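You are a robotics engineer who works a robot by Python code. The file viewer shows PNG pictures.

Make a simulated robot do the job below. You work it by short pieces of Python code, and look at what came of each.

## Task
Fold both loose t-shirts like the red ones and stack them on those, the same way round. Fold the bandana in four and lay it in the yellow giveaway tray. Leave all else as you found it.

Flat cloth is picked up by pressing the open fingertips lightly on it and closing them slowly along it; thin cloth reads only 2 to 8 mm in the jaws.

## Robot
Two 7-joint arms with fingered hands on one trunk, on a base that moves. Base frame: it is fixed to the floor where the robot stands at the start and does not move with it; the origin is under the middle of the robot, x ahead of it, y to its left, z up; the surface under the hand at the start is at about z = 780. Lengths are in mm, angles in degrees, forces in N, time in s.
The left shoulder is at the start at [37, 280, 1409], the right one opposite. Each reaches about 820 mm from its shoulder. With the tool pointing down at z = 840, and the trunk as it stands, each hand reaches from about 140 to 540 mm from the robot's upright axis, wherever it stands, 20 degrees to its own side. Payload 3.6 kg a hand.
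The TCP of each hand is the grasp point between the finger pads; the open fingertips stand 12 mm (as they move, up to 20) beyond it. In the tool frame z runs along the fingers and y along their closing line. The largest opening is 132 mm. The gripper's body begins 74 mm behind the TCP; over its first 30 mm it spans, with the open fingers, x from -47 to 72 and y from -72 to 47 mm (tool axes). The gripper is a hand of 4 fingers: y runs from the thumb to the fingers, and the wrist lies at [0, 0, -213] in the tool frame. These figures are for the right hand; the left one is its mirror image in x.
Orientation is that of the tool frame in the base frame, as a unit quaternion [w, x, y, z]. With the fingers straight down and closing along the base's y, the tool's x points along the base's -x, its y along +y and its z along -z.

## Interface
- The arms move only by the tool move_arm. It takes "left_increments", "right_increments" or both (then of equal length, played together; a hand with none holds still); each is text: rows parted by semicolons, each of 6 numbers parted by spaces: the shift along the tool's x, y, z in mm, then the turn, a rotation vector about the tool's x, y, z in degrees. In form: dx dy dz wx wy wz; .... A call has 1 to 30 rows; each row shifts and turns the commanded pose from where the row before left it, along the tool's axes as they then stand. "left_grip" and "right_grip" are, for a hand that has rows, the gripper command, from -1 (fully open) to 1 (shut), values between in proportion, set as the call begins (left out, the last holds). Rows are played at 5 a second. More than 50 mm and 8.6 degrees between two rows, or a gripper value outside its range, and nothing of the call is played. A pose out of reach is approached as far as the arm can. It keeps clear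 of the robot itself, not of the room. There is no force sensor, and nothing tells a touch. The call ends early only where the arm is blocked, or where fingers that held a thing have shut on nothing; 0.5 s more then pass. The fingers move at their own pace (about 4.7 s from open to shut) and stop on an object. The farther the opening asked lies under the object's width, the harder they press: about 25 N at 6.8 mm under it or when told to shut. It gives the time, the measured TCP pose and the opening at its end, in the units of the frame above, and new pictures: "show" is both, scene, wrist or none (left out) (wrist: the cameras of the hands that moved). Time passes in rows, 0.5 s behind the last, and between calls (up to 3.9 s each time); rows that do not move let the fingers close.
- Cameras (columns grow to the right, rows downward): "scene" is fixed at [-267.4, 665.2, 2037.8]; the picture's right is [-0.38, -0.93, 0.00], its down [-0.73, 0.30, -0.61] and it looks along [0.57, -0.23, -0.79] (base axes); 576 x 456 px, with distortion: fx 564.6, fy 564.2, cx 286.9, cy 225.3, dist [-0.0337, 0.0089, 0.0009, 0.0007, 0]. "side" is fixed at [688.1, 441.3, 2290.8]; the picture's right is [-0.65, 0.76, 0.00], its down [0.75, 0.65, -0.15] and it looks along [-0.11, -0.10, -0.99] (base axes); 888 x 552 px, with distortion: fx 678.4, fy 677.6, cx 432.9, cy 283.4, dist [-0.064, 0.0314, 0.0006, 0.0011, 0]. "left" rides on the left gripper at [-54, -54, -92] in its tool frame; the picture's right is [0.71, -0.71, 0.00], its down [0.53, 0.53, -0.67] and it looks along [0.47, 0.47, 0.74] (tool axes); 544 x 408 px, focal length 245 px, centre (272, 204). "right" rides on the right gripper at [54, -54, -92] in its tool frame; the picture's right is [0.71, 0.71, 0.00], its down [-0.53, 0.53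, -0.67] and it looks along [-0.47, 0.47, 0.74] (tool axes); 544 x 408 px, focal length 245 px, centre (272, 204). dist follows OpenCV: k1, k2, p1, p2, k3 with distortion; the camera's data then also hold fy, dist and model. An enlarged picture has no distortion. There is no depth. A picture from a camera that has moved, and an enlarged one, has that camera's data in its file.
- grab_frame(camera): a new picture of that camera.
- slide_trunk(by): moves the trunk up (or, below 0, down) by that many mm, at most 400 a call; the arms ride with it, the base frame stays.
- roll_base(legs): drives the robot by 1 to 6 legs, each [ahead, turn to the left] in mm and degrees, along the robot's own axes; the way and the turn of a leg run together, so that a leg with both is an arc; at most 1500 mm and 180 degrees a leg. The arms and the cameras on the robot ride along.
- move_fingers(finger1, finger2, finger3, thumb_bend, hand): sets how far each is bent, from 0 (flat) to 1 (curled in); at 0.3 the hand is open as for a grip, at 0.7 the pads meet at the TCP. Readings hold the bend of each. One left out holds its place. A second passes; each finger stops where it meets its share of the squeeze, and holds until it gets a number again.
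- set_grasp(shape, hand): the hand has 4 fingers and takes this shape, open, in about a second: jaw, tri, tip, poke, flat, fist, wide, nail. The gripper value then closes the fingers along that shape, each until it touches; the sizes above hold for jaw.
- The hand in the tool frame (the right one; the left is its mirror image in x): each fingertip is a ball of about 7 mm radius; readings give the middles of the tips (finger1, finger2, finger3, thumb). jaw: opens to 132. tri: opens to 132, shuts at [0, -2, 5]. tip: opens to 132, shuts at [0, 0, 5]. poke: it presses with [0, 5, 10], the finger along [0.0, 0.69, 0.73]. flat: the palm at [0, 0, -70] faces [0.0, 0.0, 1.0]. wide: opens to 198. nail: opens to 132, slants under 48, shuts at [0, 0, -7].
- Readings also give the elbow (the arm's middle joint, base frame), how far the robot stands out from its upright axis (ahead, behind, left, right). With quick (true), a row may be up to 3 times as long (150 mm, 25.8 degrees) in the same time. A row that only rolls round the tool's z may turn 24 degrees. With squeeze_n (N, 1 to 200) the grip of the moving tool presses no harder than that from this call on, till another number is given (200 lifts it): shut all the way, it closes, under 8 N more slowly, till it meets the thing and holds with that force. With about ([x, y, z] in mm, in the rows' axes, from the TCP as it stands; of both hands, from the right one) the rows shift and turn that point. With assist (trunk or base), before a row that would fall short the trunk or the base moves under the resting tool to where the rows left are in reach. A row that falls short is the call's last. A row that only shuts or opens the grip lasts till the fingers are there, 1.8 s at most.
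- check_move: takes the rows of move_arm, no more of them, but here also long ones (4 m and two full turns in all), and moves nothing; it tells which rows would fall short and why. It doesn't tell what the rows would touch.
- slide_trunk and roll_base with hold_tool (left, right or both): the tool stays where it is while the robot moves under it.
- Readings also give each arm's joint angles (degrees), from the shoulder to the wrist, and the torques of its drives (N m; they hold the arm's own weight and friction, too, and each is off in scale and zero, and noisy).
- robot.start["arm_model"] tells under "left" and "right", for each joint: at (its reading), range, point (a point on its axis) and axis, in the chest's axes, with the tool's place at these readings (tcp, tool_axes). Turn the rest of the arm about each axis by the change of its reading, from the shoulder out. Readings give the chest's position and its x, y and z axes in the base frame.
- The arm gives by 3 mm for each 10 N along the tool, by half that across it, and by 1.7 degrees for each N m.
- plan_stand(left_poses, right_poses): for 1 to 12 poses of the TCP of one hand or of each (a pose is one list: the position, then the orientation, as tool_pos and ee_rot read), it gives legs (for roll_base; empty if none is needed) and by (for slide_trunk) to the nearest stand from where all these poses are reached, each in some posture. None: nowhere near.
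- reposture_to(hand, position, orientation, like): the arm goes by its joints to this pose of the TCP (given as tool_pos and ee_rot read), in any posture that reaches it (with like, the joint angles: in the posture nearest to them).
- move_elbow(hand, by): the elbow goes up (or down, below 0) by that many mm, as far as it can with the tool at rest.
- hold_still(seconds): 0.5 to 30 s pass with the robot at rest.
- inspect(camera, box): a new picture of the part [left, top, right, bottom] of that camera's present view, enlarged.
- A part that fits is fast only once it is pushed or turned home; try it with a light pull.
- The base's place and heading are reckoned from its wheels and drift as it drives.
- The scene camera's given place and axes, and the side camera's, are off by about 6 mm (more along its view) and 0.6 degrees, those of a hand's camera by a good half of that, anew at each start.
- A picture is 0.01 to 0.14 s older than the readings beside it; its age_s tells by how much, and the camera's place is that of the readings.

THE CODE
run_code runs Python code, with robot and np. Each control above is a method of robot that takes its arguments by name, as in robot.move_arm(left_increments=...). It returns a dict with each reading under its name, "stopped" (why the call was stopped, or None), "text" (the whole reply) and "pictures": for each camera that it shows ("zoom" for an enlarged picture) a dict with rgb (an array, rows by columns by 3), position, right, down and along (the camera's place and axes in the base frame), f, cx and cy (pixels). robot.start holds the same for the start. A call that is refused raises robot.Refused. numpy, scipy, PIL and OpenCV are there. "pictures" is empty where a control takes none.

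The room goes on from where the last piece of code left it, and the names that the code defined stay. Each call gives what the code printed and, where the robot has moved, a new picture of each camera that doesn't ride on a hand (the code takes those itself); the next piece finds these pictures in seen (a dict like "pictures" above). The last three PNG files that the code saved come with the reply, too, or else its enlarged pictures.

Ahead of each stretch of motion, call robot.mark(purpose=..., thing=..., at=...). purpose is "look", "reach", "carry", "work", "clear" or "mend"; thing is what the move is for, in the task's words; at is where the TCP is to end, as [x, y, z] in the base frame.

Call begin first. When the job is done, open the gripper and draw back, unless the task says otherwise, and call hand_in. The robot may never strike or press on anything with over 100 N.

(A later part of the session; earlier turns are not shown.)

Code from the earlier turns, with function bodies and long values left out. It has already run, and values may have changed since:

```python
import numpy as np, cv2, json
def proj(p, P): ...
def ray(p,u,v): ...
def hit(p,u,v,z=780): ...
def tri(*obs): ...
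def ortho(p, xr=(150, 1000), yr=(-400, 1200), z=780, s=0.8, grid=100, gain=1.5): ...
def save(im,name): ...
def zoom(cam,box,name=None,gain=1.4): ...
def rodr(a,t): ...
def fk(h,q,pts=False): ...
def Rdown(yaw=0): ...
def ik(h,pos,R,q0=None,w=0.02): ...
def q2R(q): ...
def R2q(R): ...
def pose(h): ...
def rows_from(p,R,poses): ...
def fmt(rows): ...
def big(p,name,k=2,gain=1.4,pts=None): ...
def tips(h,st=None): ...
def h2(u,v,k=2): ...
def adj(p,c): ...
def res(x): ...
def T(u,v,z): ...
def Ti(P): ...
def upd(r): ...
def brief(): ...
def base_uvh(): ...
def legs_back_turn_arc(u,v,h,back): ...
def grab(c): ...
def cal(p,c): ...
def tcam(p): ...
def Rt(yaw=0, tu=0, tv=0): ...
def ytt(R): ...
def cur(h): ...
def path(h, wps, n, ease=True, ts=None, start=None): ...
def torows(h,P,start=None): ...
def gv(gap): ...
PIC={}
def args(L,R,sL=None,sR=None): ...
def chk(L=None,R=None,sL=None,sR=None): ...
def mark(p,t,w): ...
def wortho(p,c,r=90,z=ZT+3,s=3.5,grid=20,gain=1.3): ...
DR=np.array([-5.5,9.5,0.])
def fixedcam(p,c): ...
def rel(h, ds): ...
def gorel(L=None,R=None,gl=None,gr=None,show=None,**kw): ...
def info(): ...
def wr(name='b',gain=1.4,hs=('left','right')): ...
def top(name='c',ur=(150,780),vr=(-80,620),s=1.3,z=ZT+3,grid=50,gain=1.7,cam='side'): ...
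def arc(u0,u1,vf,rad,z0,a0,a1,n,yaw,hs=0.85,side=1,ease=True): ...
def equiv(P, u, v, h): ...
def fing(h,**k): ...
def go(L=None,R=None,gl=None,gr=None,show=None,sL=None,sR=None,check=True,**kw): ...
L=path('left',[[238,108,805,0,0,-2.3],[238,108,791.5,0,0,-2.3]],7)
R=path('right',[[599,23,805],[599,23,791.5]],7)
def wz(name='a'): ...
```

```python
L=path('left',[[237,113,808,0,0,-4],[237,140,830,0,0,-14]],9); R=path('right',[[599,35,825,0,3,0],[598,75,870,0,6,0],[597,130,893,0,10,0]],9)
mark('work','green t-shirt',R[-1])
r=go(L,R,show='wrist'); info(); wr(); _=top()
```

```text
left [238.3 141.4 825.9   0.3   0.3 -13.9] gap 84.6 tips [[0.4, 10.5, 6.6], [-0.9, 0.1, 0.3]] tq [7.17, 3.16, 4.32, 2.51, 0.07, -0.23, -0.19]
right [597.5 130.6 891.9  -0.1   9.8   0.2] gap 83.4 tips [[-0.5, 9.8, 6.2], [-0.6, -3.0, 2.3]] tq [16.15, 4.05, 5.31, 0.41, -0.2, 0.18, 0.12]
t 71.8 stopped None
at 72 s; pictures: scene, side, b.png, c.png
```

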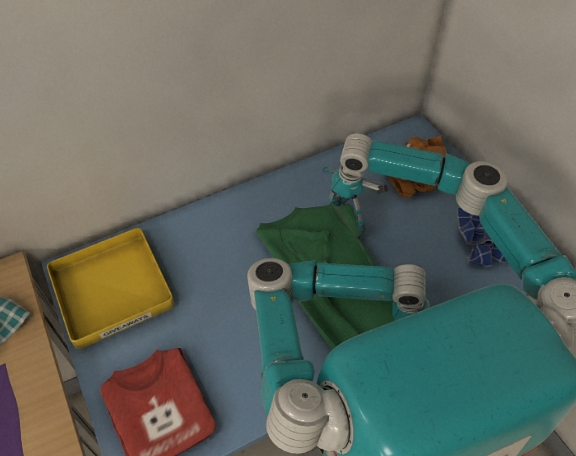

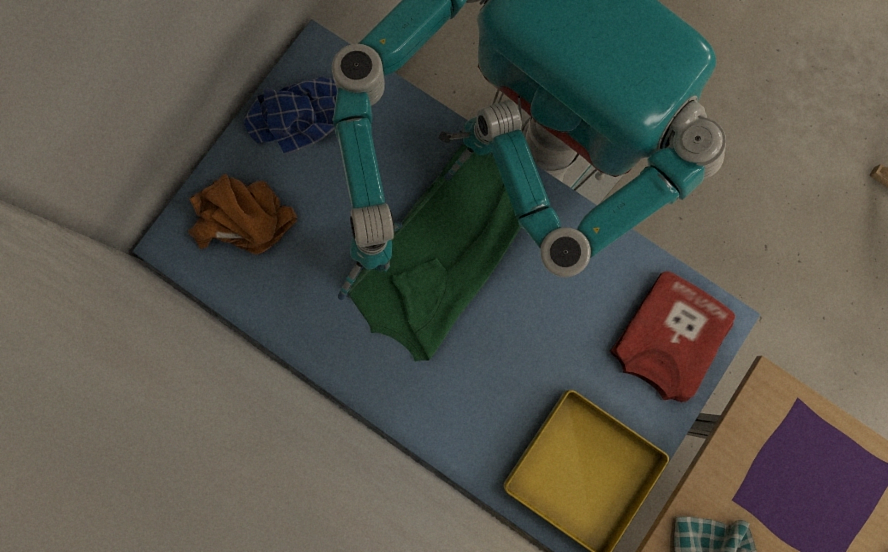

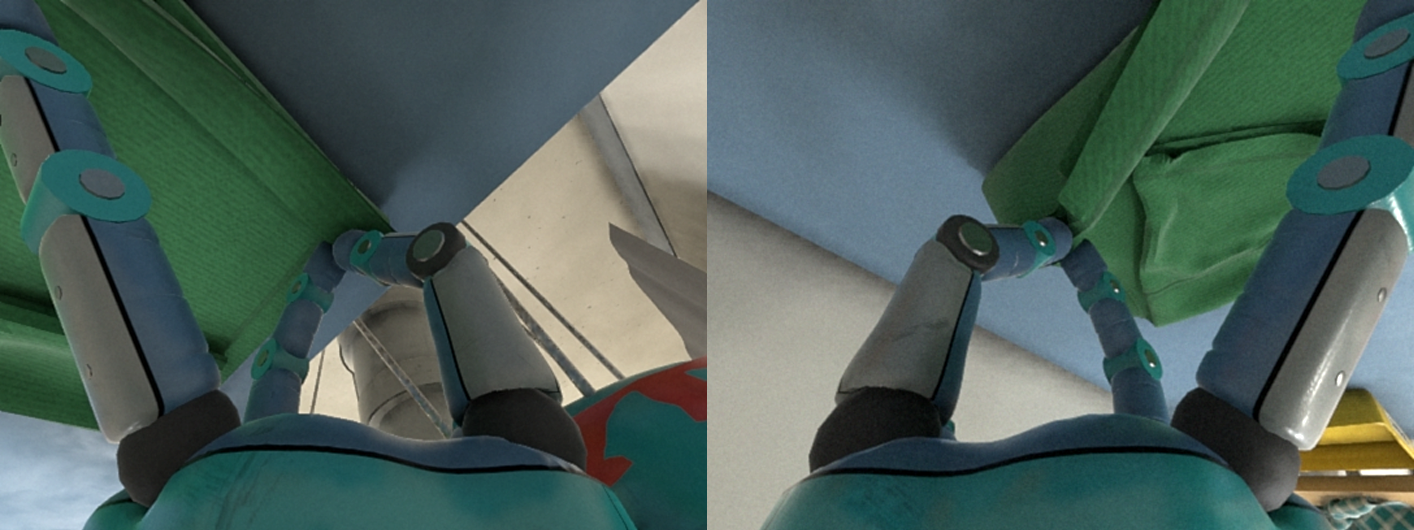

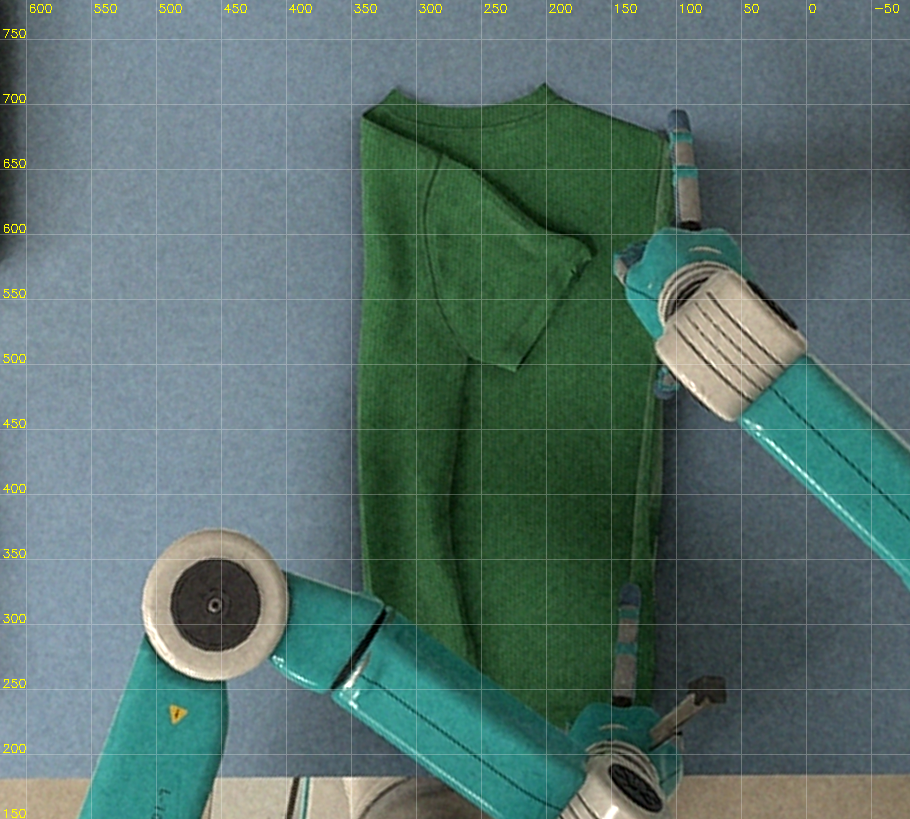

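```python
L=path('left',[[237,168,826,0,0,-26],[237,188,813,0,0,-36]],11); R=path('right',[[596,185,882,0,16,0],[596,226,852,0,19,0],[596,246,826,0,20,0]],11)
mark('work','green t-shirt',R[-1])
r=go(L,R,show='wrist'); info(); wr(); _=top()
```

```text
left [236.6 188.6 813.3  -0.1  -0.3 -35.9] gap 84.6 tips [[0.4, 10.5, 6.6], [-0.9, 0.1, 0.3]] tq [6.59, 2.49, 3.4, 3.81, -0.09, -0.37, -0.1]
right [596.3 246.3 826.3  -0.   20.    0.2] gap 83.4 tips [[-0.5, 9.8, 6.2], [-0.6, -3.0, 2.3]] tq [15.42, 3.07, 4.79, 0.26, -0.32, 0.23, 0.02]
t 74.8 stopped None
at 75 s; pictures: scene, side, b.png, c.png
```

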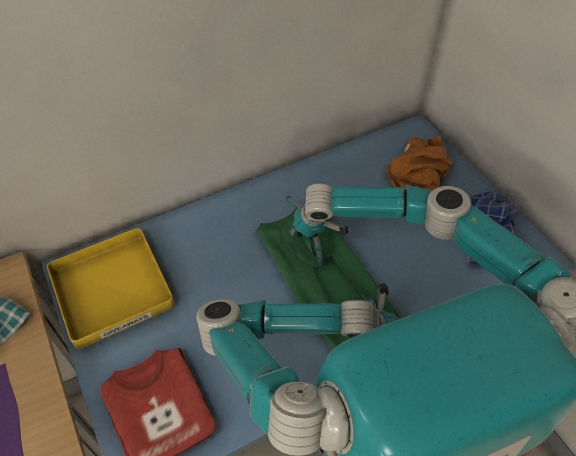

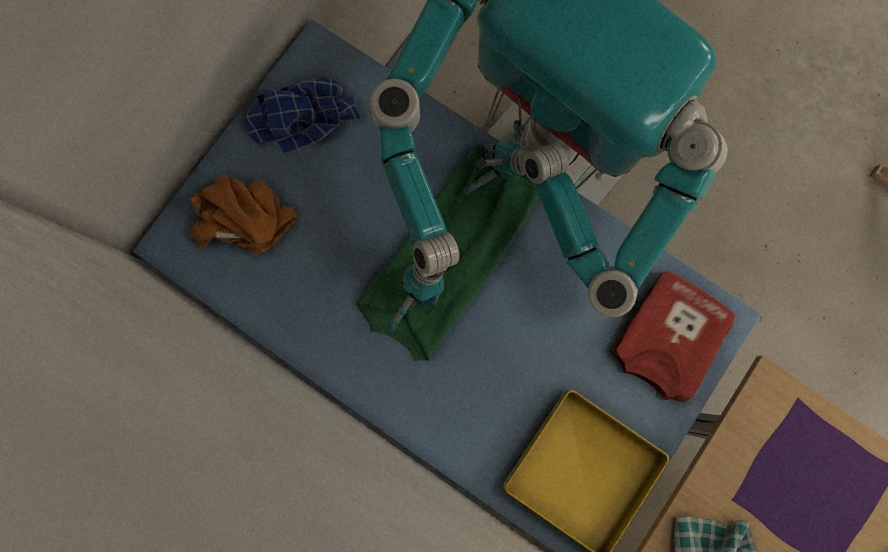

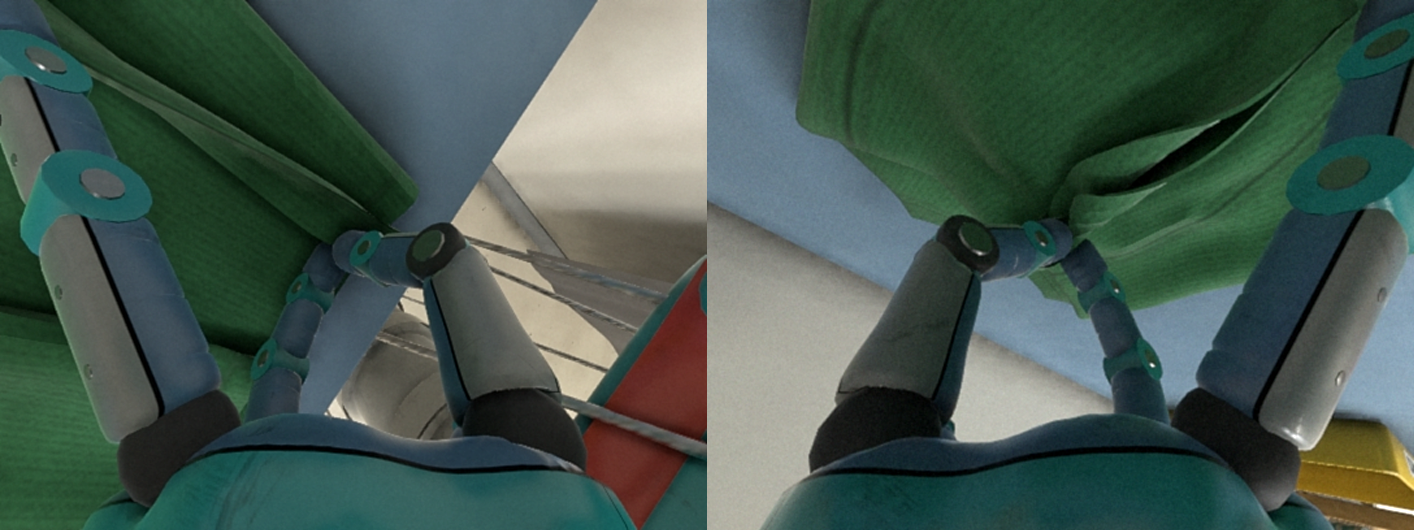

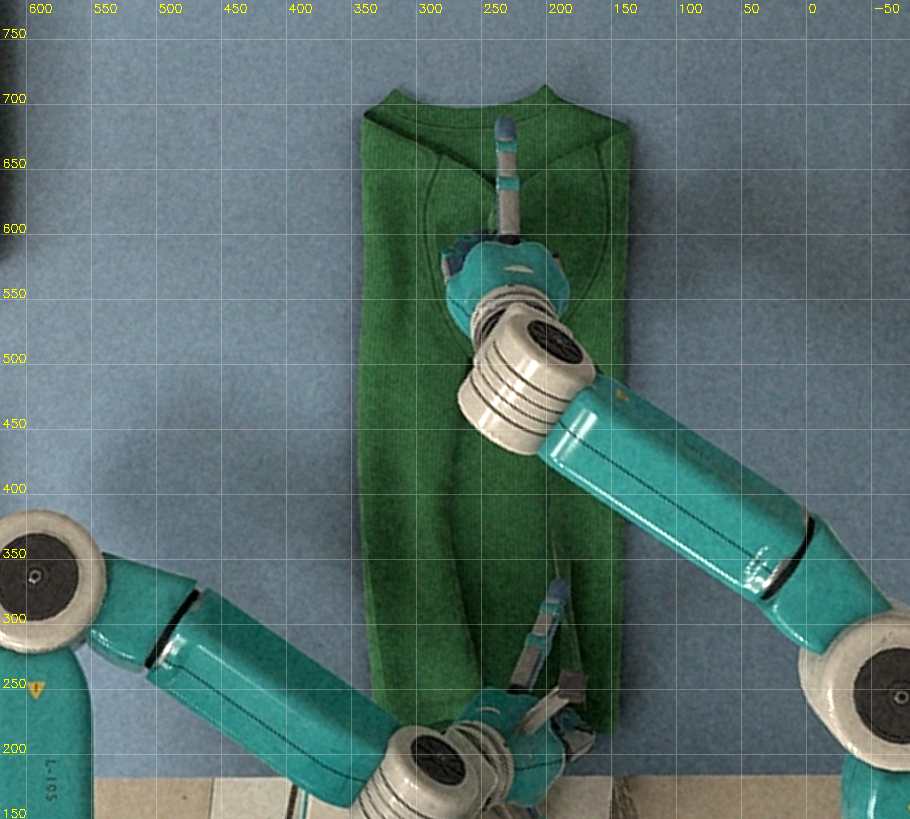

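```python
L=path('left',[[237,218,812,0,0,-38]],5); R=path('right',[[596,280,828,0,23,0]],5)
mark('work','green t-shirt',R[-1])
r=go(L,R,show='wrist'); info(); wr(); _=top()
```

```text
left [237.2 217.3 811.9  -0.1  -0.1 -38. ] gap 84.6 tips [[0.4, 10.5, 6.6], [-0.9, 0.1, 0.3]] tq [6.29, 3.2, 3.29, 3.73, -0.09, -0.45, -0.15]
right [595.8 279.2 828.    0.   23.   -0.1] gap 83.4 tips [[-0.5, 9.8, 6.2], [-0.6, -3.0, 2.3]] tq [15.66, 3.69, 4.76, 0.09, -0.15, 0.04, -0.01]
t 76.3 stopped None
at 77 s; pictures: scene, side, b.png, c.png
```

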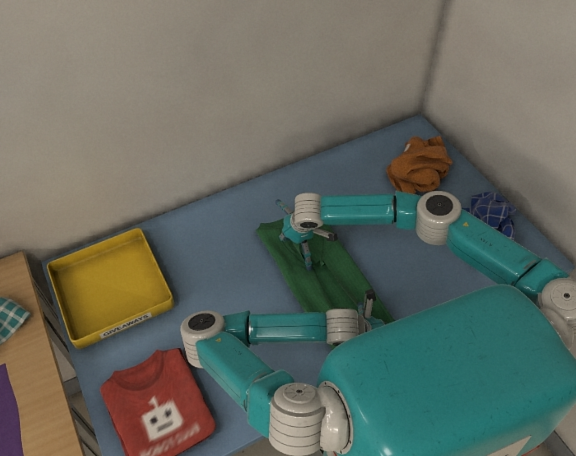

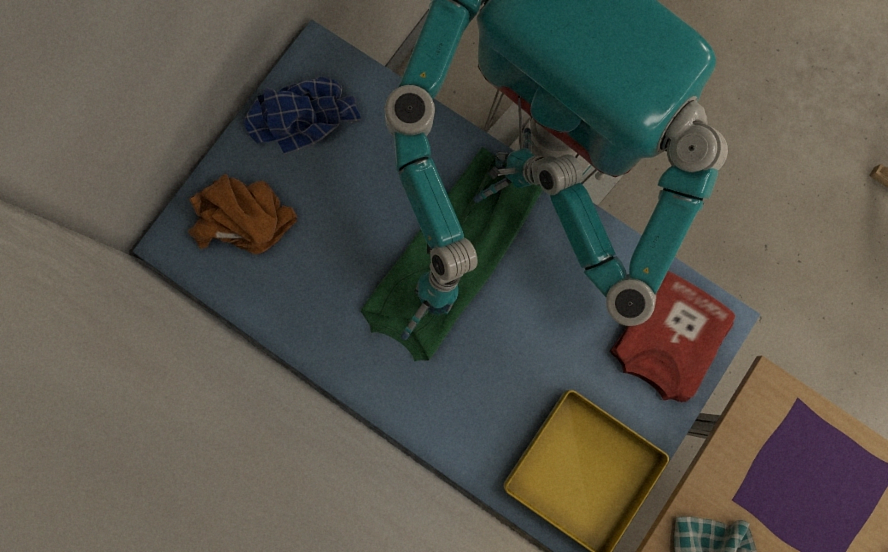

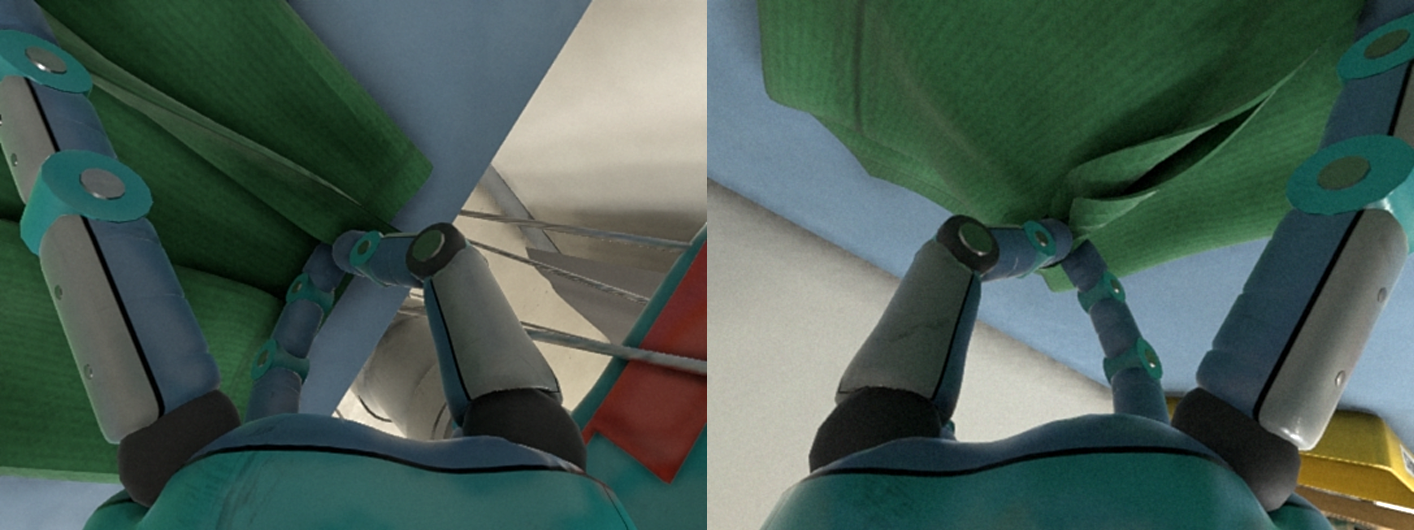

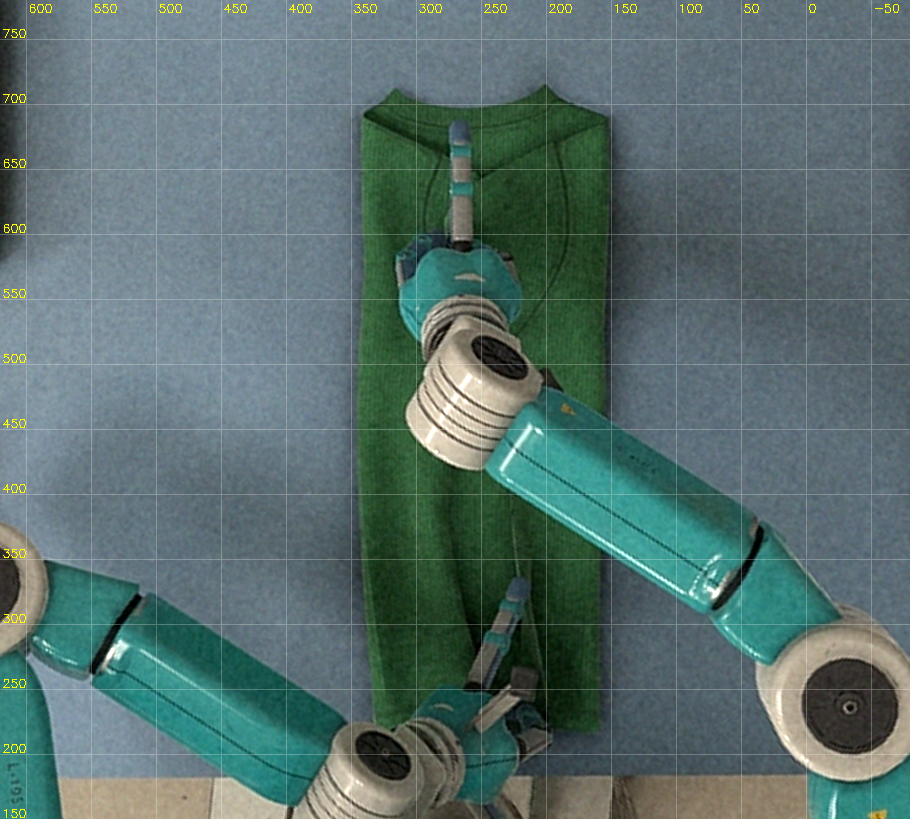

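```python
mark('clear','green t-shirt',[520,130,900])
fing('right',finger2=0.52,thumb_bend=0.68); fing('left',finger2=0.6,thumb_bend=0.64)
L=path('left',[[237,245,816,0,0,-30],[260,300,850,-10,0,-15],[440,400,890,-50,0,0]],16,ts=[0.25,0.5,1])
R=path('right',[[596,296,834,0,26,0],[580,270,875,0,20,0],[510,110,895,-50,0,0]],16,ts=[0.2,0.45,1])
r=go(L,R,show='wrist'); info(); wr(); _=top()
```

```text
right [0.04, 0.53, 0.01, 0.68] [[96.8, -0.5, -10.8], [-0.5, 33.9, 5.3], [-98.3, -0.5, -10.5], [-0.2, -10.8, 4.4]]
left [0.0, 0.6, 0.0, 0.64] [[-98.5, 0.0, -11.8], [-0.6, 23.5, 5.6], [97.8, -0.2, -11.8], [0.1, -15.6, 5.2]]
left [440.1 401.5 890.7 -49.6   0.1  -0.1] gap 86.7 tips [[-0.6, 23.5, 5.6], [0.1, -15.6, 5.2]] tq [8.83, 5.83, 3.89, 1.35, 0.03, -0.18, -0.05]
right [510.2 110.1 895.  -50.2  -0.1  -0.1] gap 84.2 tips [[0.2, 38.0, 5.4], [-0.2, -10.8, 4.4]] tq [15.74, 3.03, 5.59, 0.14, 0.05, -0.14, -0.04]
t 82.5 stopped None
at 82 s; pictures: scene, side, b.png, c.png
```

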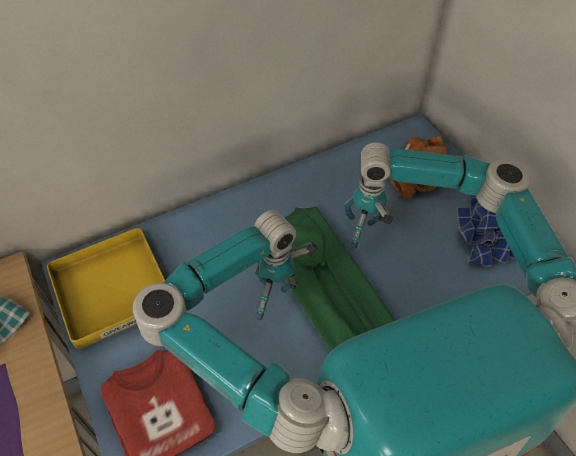

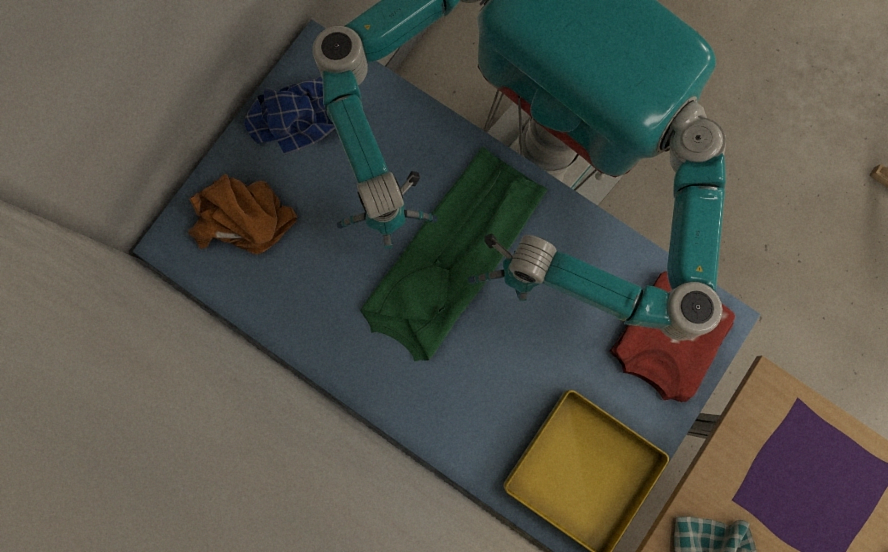

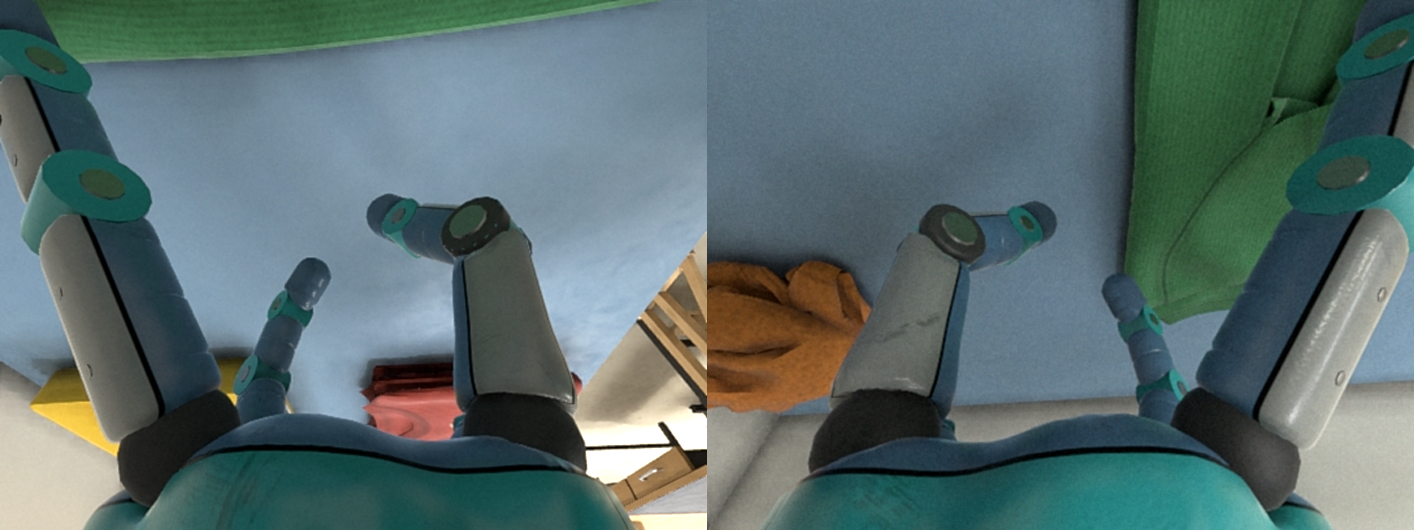

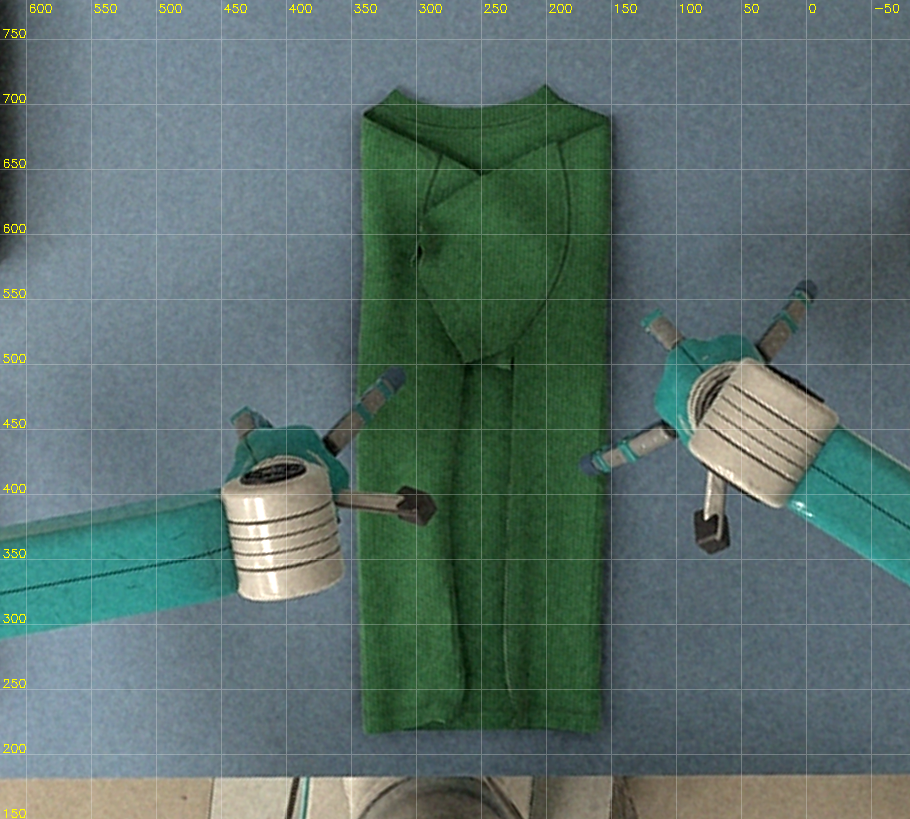

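```python
mark('reach','green t-shirt',[655,326,825])
r=upd(robot.roll_base(legs=[[45,4.7]])); brief(); print({k:r[k] for k in r if k not in robot.start})
L=path('left',[[600,345,860,-68,1,0],[655,327,825,-70,2,0]],14); R=path('right',[[620,150,865,-66,1,0],[655,168,825,-70,2,0]],14)
print(chk(np.r_[L,[[657,327,795,-70,2,0]]],np.r_[R,[[657,168,792,-70,2,0]]]))
```

```text
left uvz [473.  430.7 890.4] zaxis [ 0. -0. -1.] yaw -45.5 gap 86.7 q [85.7, 56.1, -70.7, 112.7, -85.6, 89.0, -61.0] elbow [ 367.  700. 1108.]
right uvz [567.3 146.9 894.5] zaxis [ 0. -0. -1.] yaw -45.4 gap 84.2 q [87.9, 35.9, -67.0, 81.5, 89.0, -94.9, 18.3] elbow [ 409.  -95. 1086.]
t 84.0 base uv [ 48.4 255. ] h 0.2 chest [  64.  254. 1067.] bow 3.9 stopped None
{}
True
at 84 s; pictures: scene, side
```

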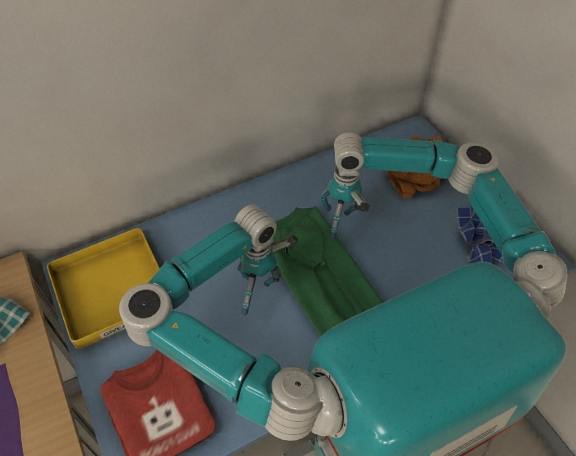

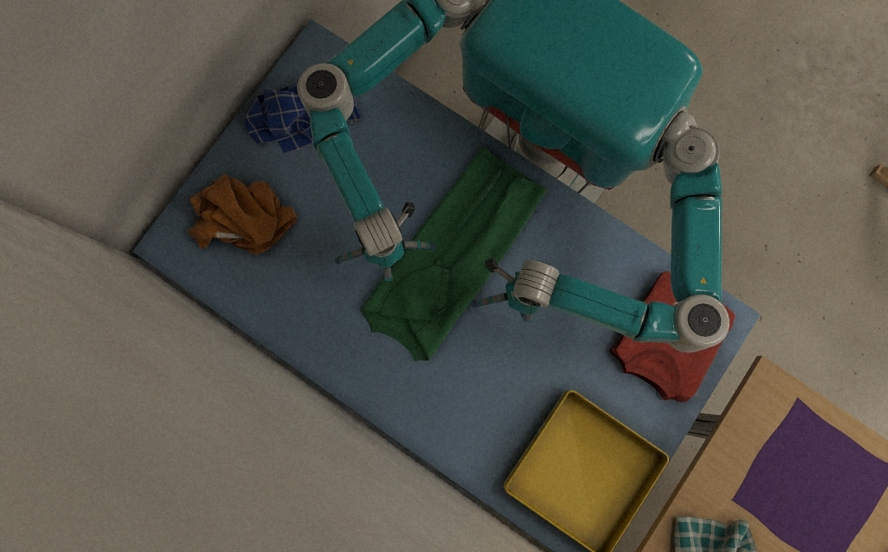

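```python
fing('left',finger2=0.53,thumb_bend=0.69); fing('right',finger2=0.53,thumb_bend=0.69)
L=path('left',[[600,345,860,-68,1,0],[652,322,826,-70,2,0]],13); R=path('right',[[620,150,865,-66,1,0],[652,165,824,-70,2,0]],13)
r=go(L,R,show='wrist'); info()
save(np.hstack([wortho(PIC['left'],(660,322),z=786),wortho(PIC['right'],(660,165),z=784)]),'a'); wr()
```

```text
left [0.0, 0.53, 0.0, 0.69] [[-98.5, 0.0, -11.8], [0.1, 35.3, 5.8], [97.8, -0.2, -11.8], [0.1, -8.1, 5.3]]
right [0.04, 0.53, 0.01, 0.69] [[96.8, -0.5, -10.8], [-0.6, 36.0, 5.0], [-98.3, -0.5, -10.5], [-0.1, -9.2, 5.3]]
left [651.4 322.1 826.1 -69.9   1.7  -0.2] gap 85.9 tips [[0.1, 35.3, 5.8], [0.1, -8.1, 5.3]] tq [11.17, 6.67, 2.91, 1.75, 0.02, -0.21, -0.06]
right [652.  164.4 824.3 -69.9   2.    0.2] gap 84.2 tips [[-0.6, 36.0, 5.0], [-0.1, -9.2, 5.3]] tq [16.99, 3.27, 4.28, 0.64, 0.06, 0.07, -0.04]
t 88.8 stopped None
at 89 s; pictures: scene, side, a.png, b.png
```

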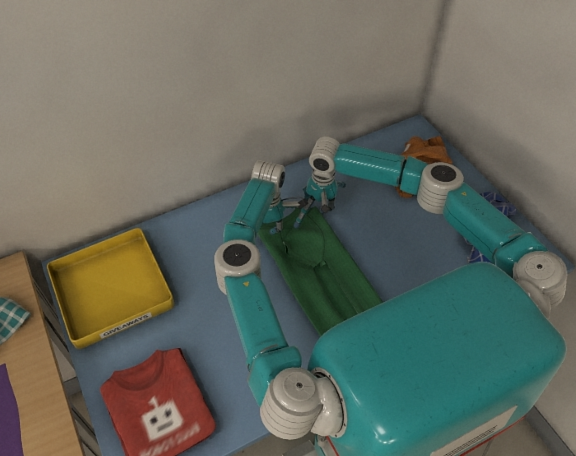

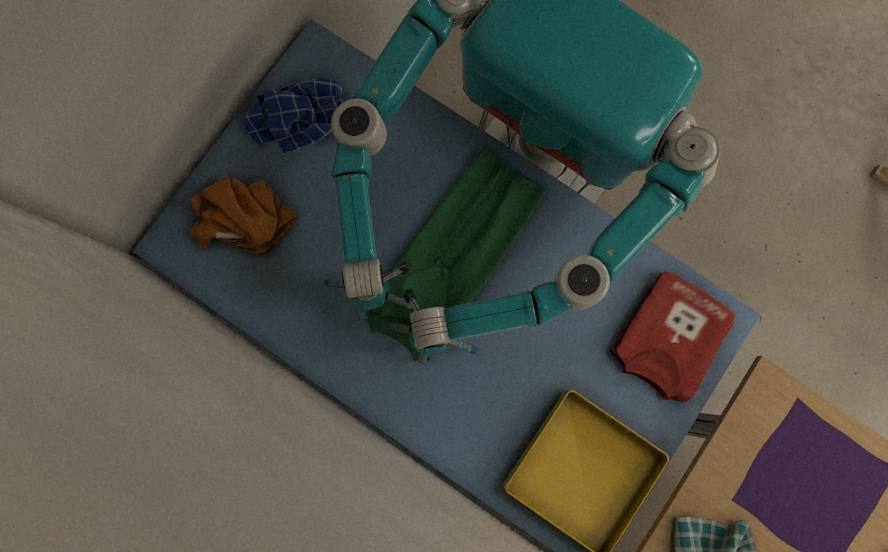

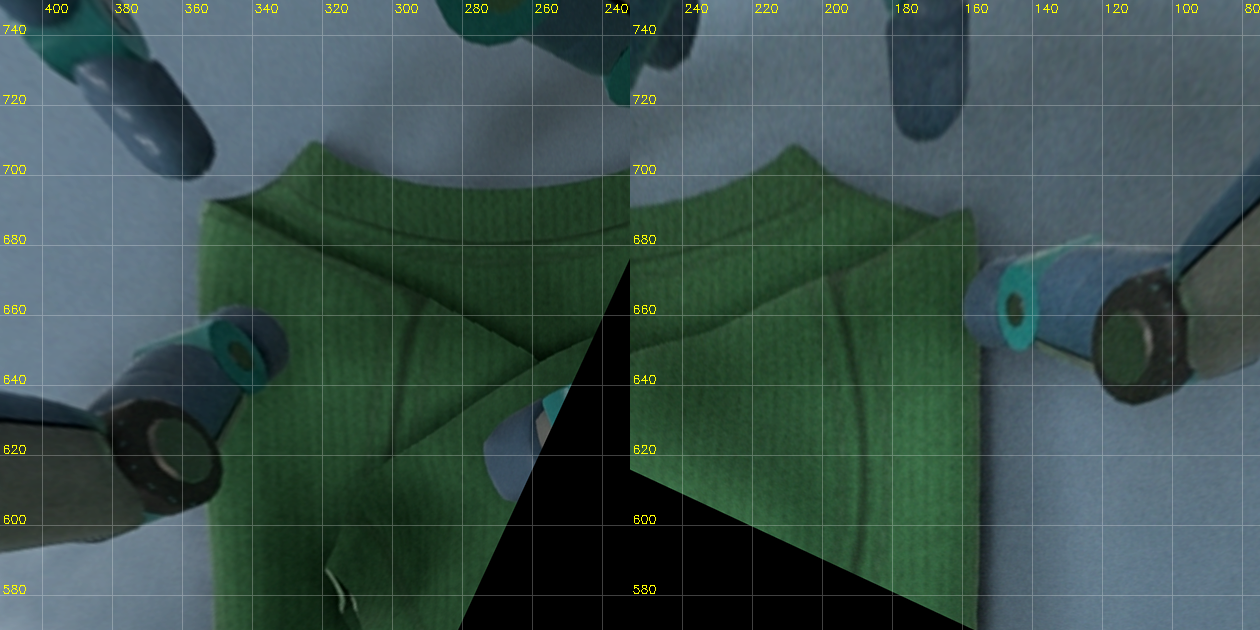

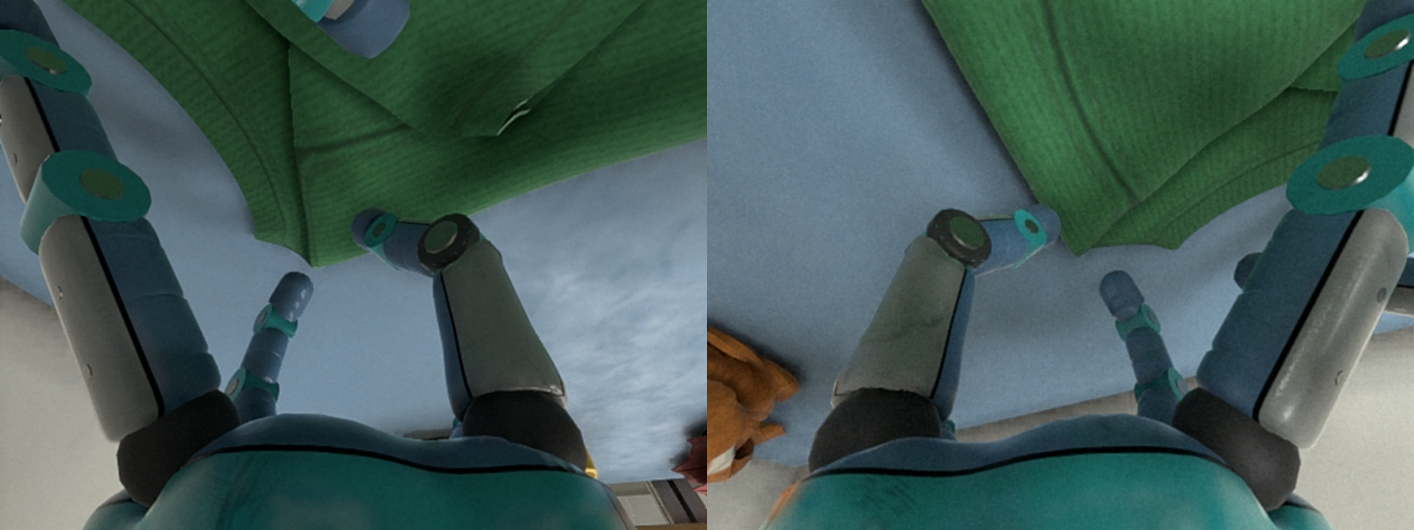

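```python
DR[:2]=[-1,14]
L=path('left',[[653,326,808,-70,1.5,0],[653,326,794,-70,1.5,0]],7); R=path('right',[[649,169,806,-70,1.5,0],[649,169,790.5,-70,1.5,0]],7)
mark('reach','green t-shirt',L[-1])
r=go(L,R,show='wrist'); info(); wr()
```

```text
left [652.7 325.4 797.6 -69.9   1.9   0.2] gap 85.4 tips [[0.1, 35.3, 5.8], [-0.8, -5.4, 3.9]] tq [8.3, 5.54, 1.53, 1.44, -0.06, -0.37, -0.05]
right [648.7 169.6 793.6 -69.9   1.9  -0.2] gap 83.8 tips [[-0.6, 36.0, 5.0], [0.3, -7.5, 4.6]] tq [14.19, 2.24, 2.93, 0.41, -0.02, 0.3, -0.06]
t 90.4 stopped None
at 90 s; pictures: scene, side, b.png
```

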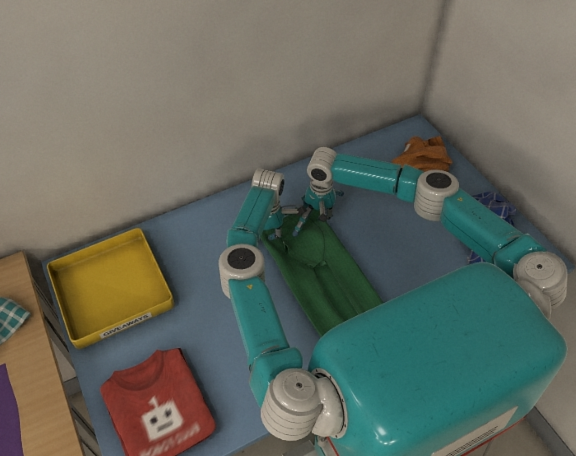

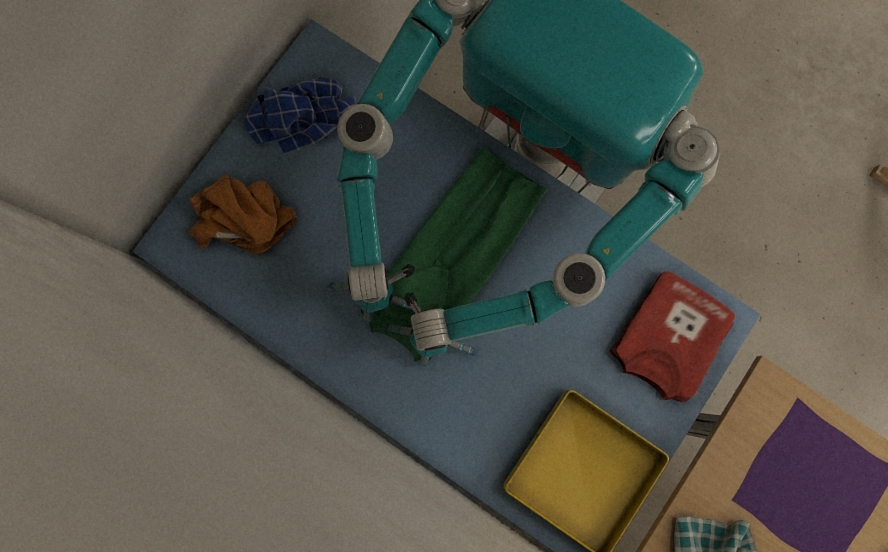

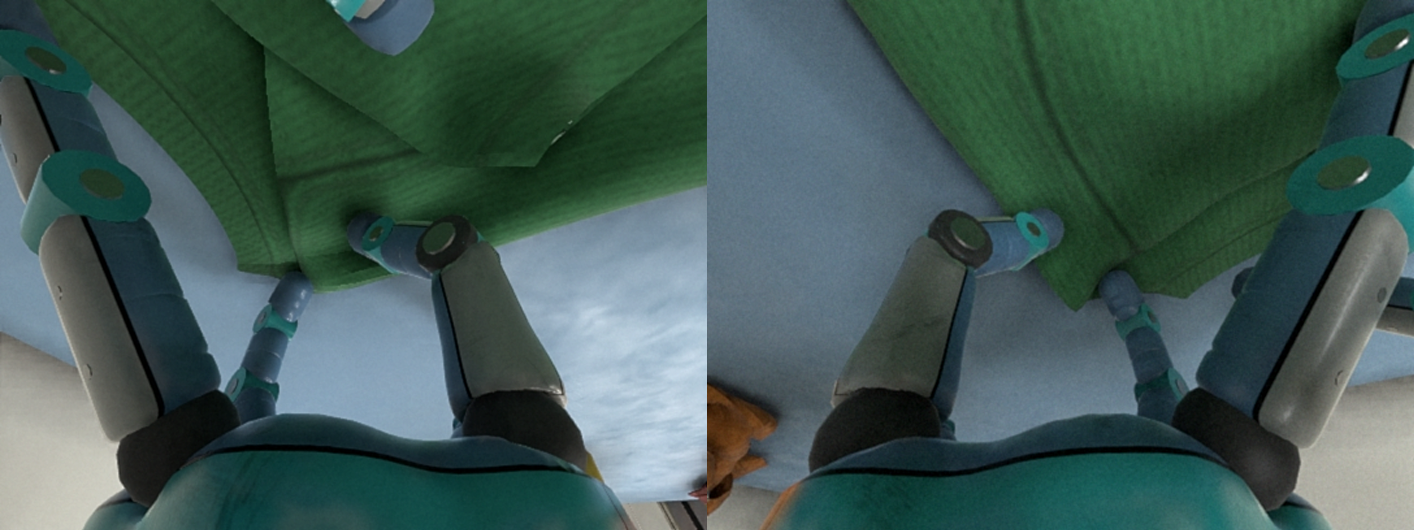

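```python
mark('work','green t-shirt',L[-1])
fing('left',finger2=0.745,thumb_bend=0.735); fing('right',finger2=0.745,thumb_bend=0.735)
info(); wz(); _=top()
```

```text
left [0.0, 0.64, 0.0, 0.72] [[-98.5, 0.0, -11.8], [-0.1, 15.7, 6.2], [97.8, -0.2, -11.8], [-0.4, -3.0, 3.4]]
right [0.04, 0.65, 0.01, 0.72] [[96.8, -0.5, -10.8], [0.1, 13.4, 6.1], [-98.3, -0.5, -10.5], [-0.2, -3.3, 3.7]]
left [654.3 326.3 797.3 -69.8   2.1   0.3] gap 85.3 tips [[0.3, 10.8, 6.4], [-0.3, -3.5, 2.7]] tq [8.22, 4.21, 1.73, 1.84, 0.4, 0.08, -0.12]
right [649.  169.9 793.1 -69.9   2.1  -0.1] gap 83.5 tips [[0.1, 13.4, 6.1], [-0.2, -3.3, 3.7]] tq [13.63, 2.71, 3.14, 0.51, 0.05, -0.3, -0.05]
t 93.2 stopped None
at 94 s; pictures: scene, side, a.png, c.png
```

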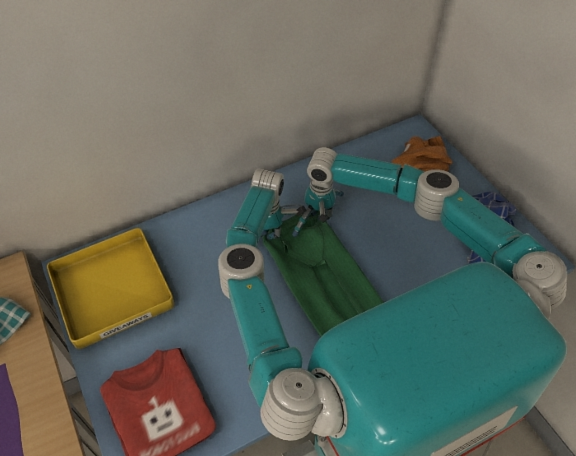

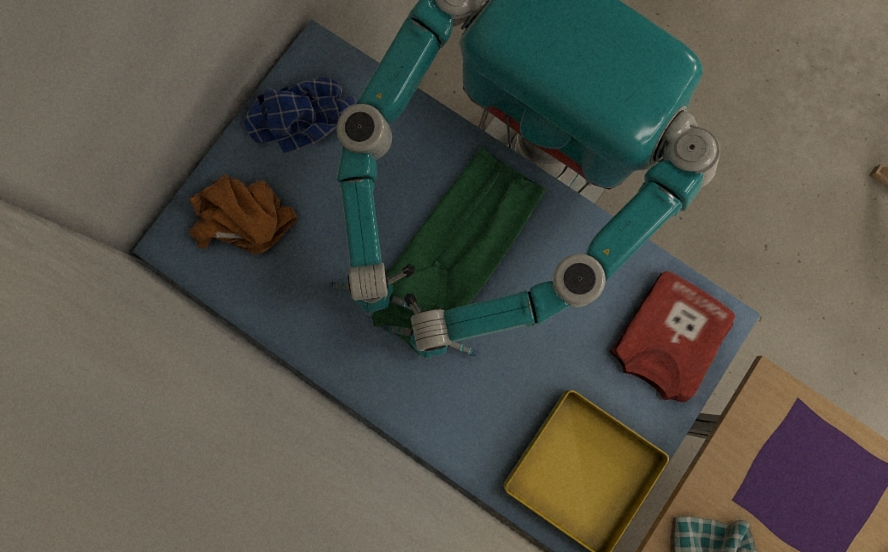

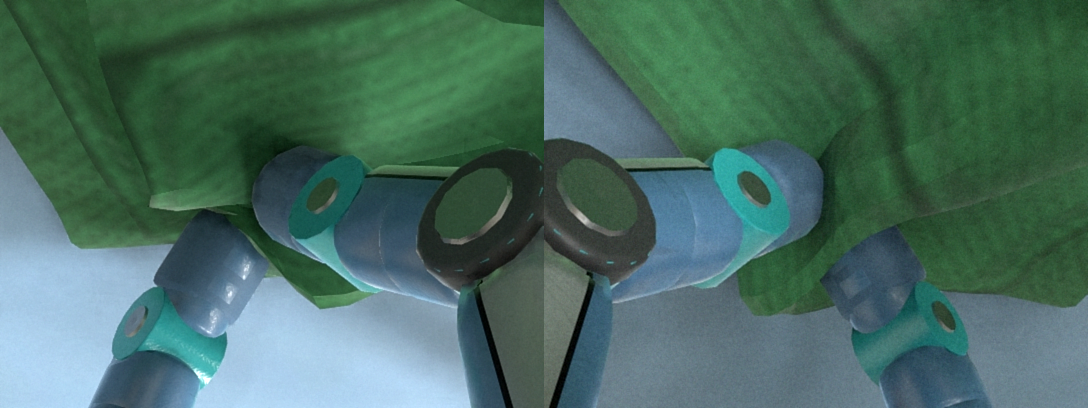

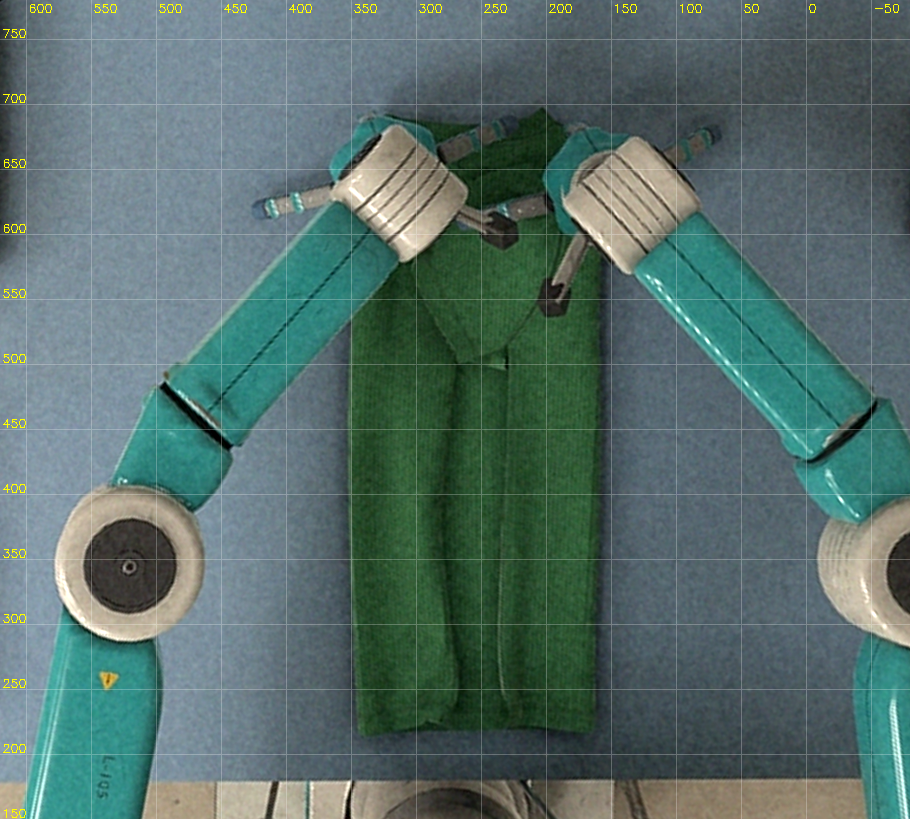

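```python
L=path('left',[[648,326,835,-70,5,0],[615,326,900,-70,12,0],[560,326,945,-70,20,0]],11); R=path('right',[[643,169,831,-70,5,0],[610,169,896,-70,12,0],[555,169,941,-70,20,0]],11)
mark('work','green t-shirt',L[-1])
r=go(L,R,show='wrist'); info(); wr(); zc=zoom('scene',[220,160,400,340],'c',1.6)
```

```text
left [560.6 326.9 941.8 -70.3  19.6  -0.3] gap 85.4 tips [[0.5, 9.3, 5.8], [0.1, -4.8, 3.6]] tq [9.93, 5.25, 4.05, 0.63, -0.07, -0.14, -0.02]
right [556.7 169.1 939.7 -70.1  19.4  -0.2] gap 83.8 tips [[-0.2, 9.2, 4.7], [0.5, -5.4, 4.2]] tq [14.57, 2.93, 6.22, -0.46, -0.11, -0.03, -0.02]
t 96.2 stopped None
at 97 s; pictures: scene, side, b.png, c.png
```

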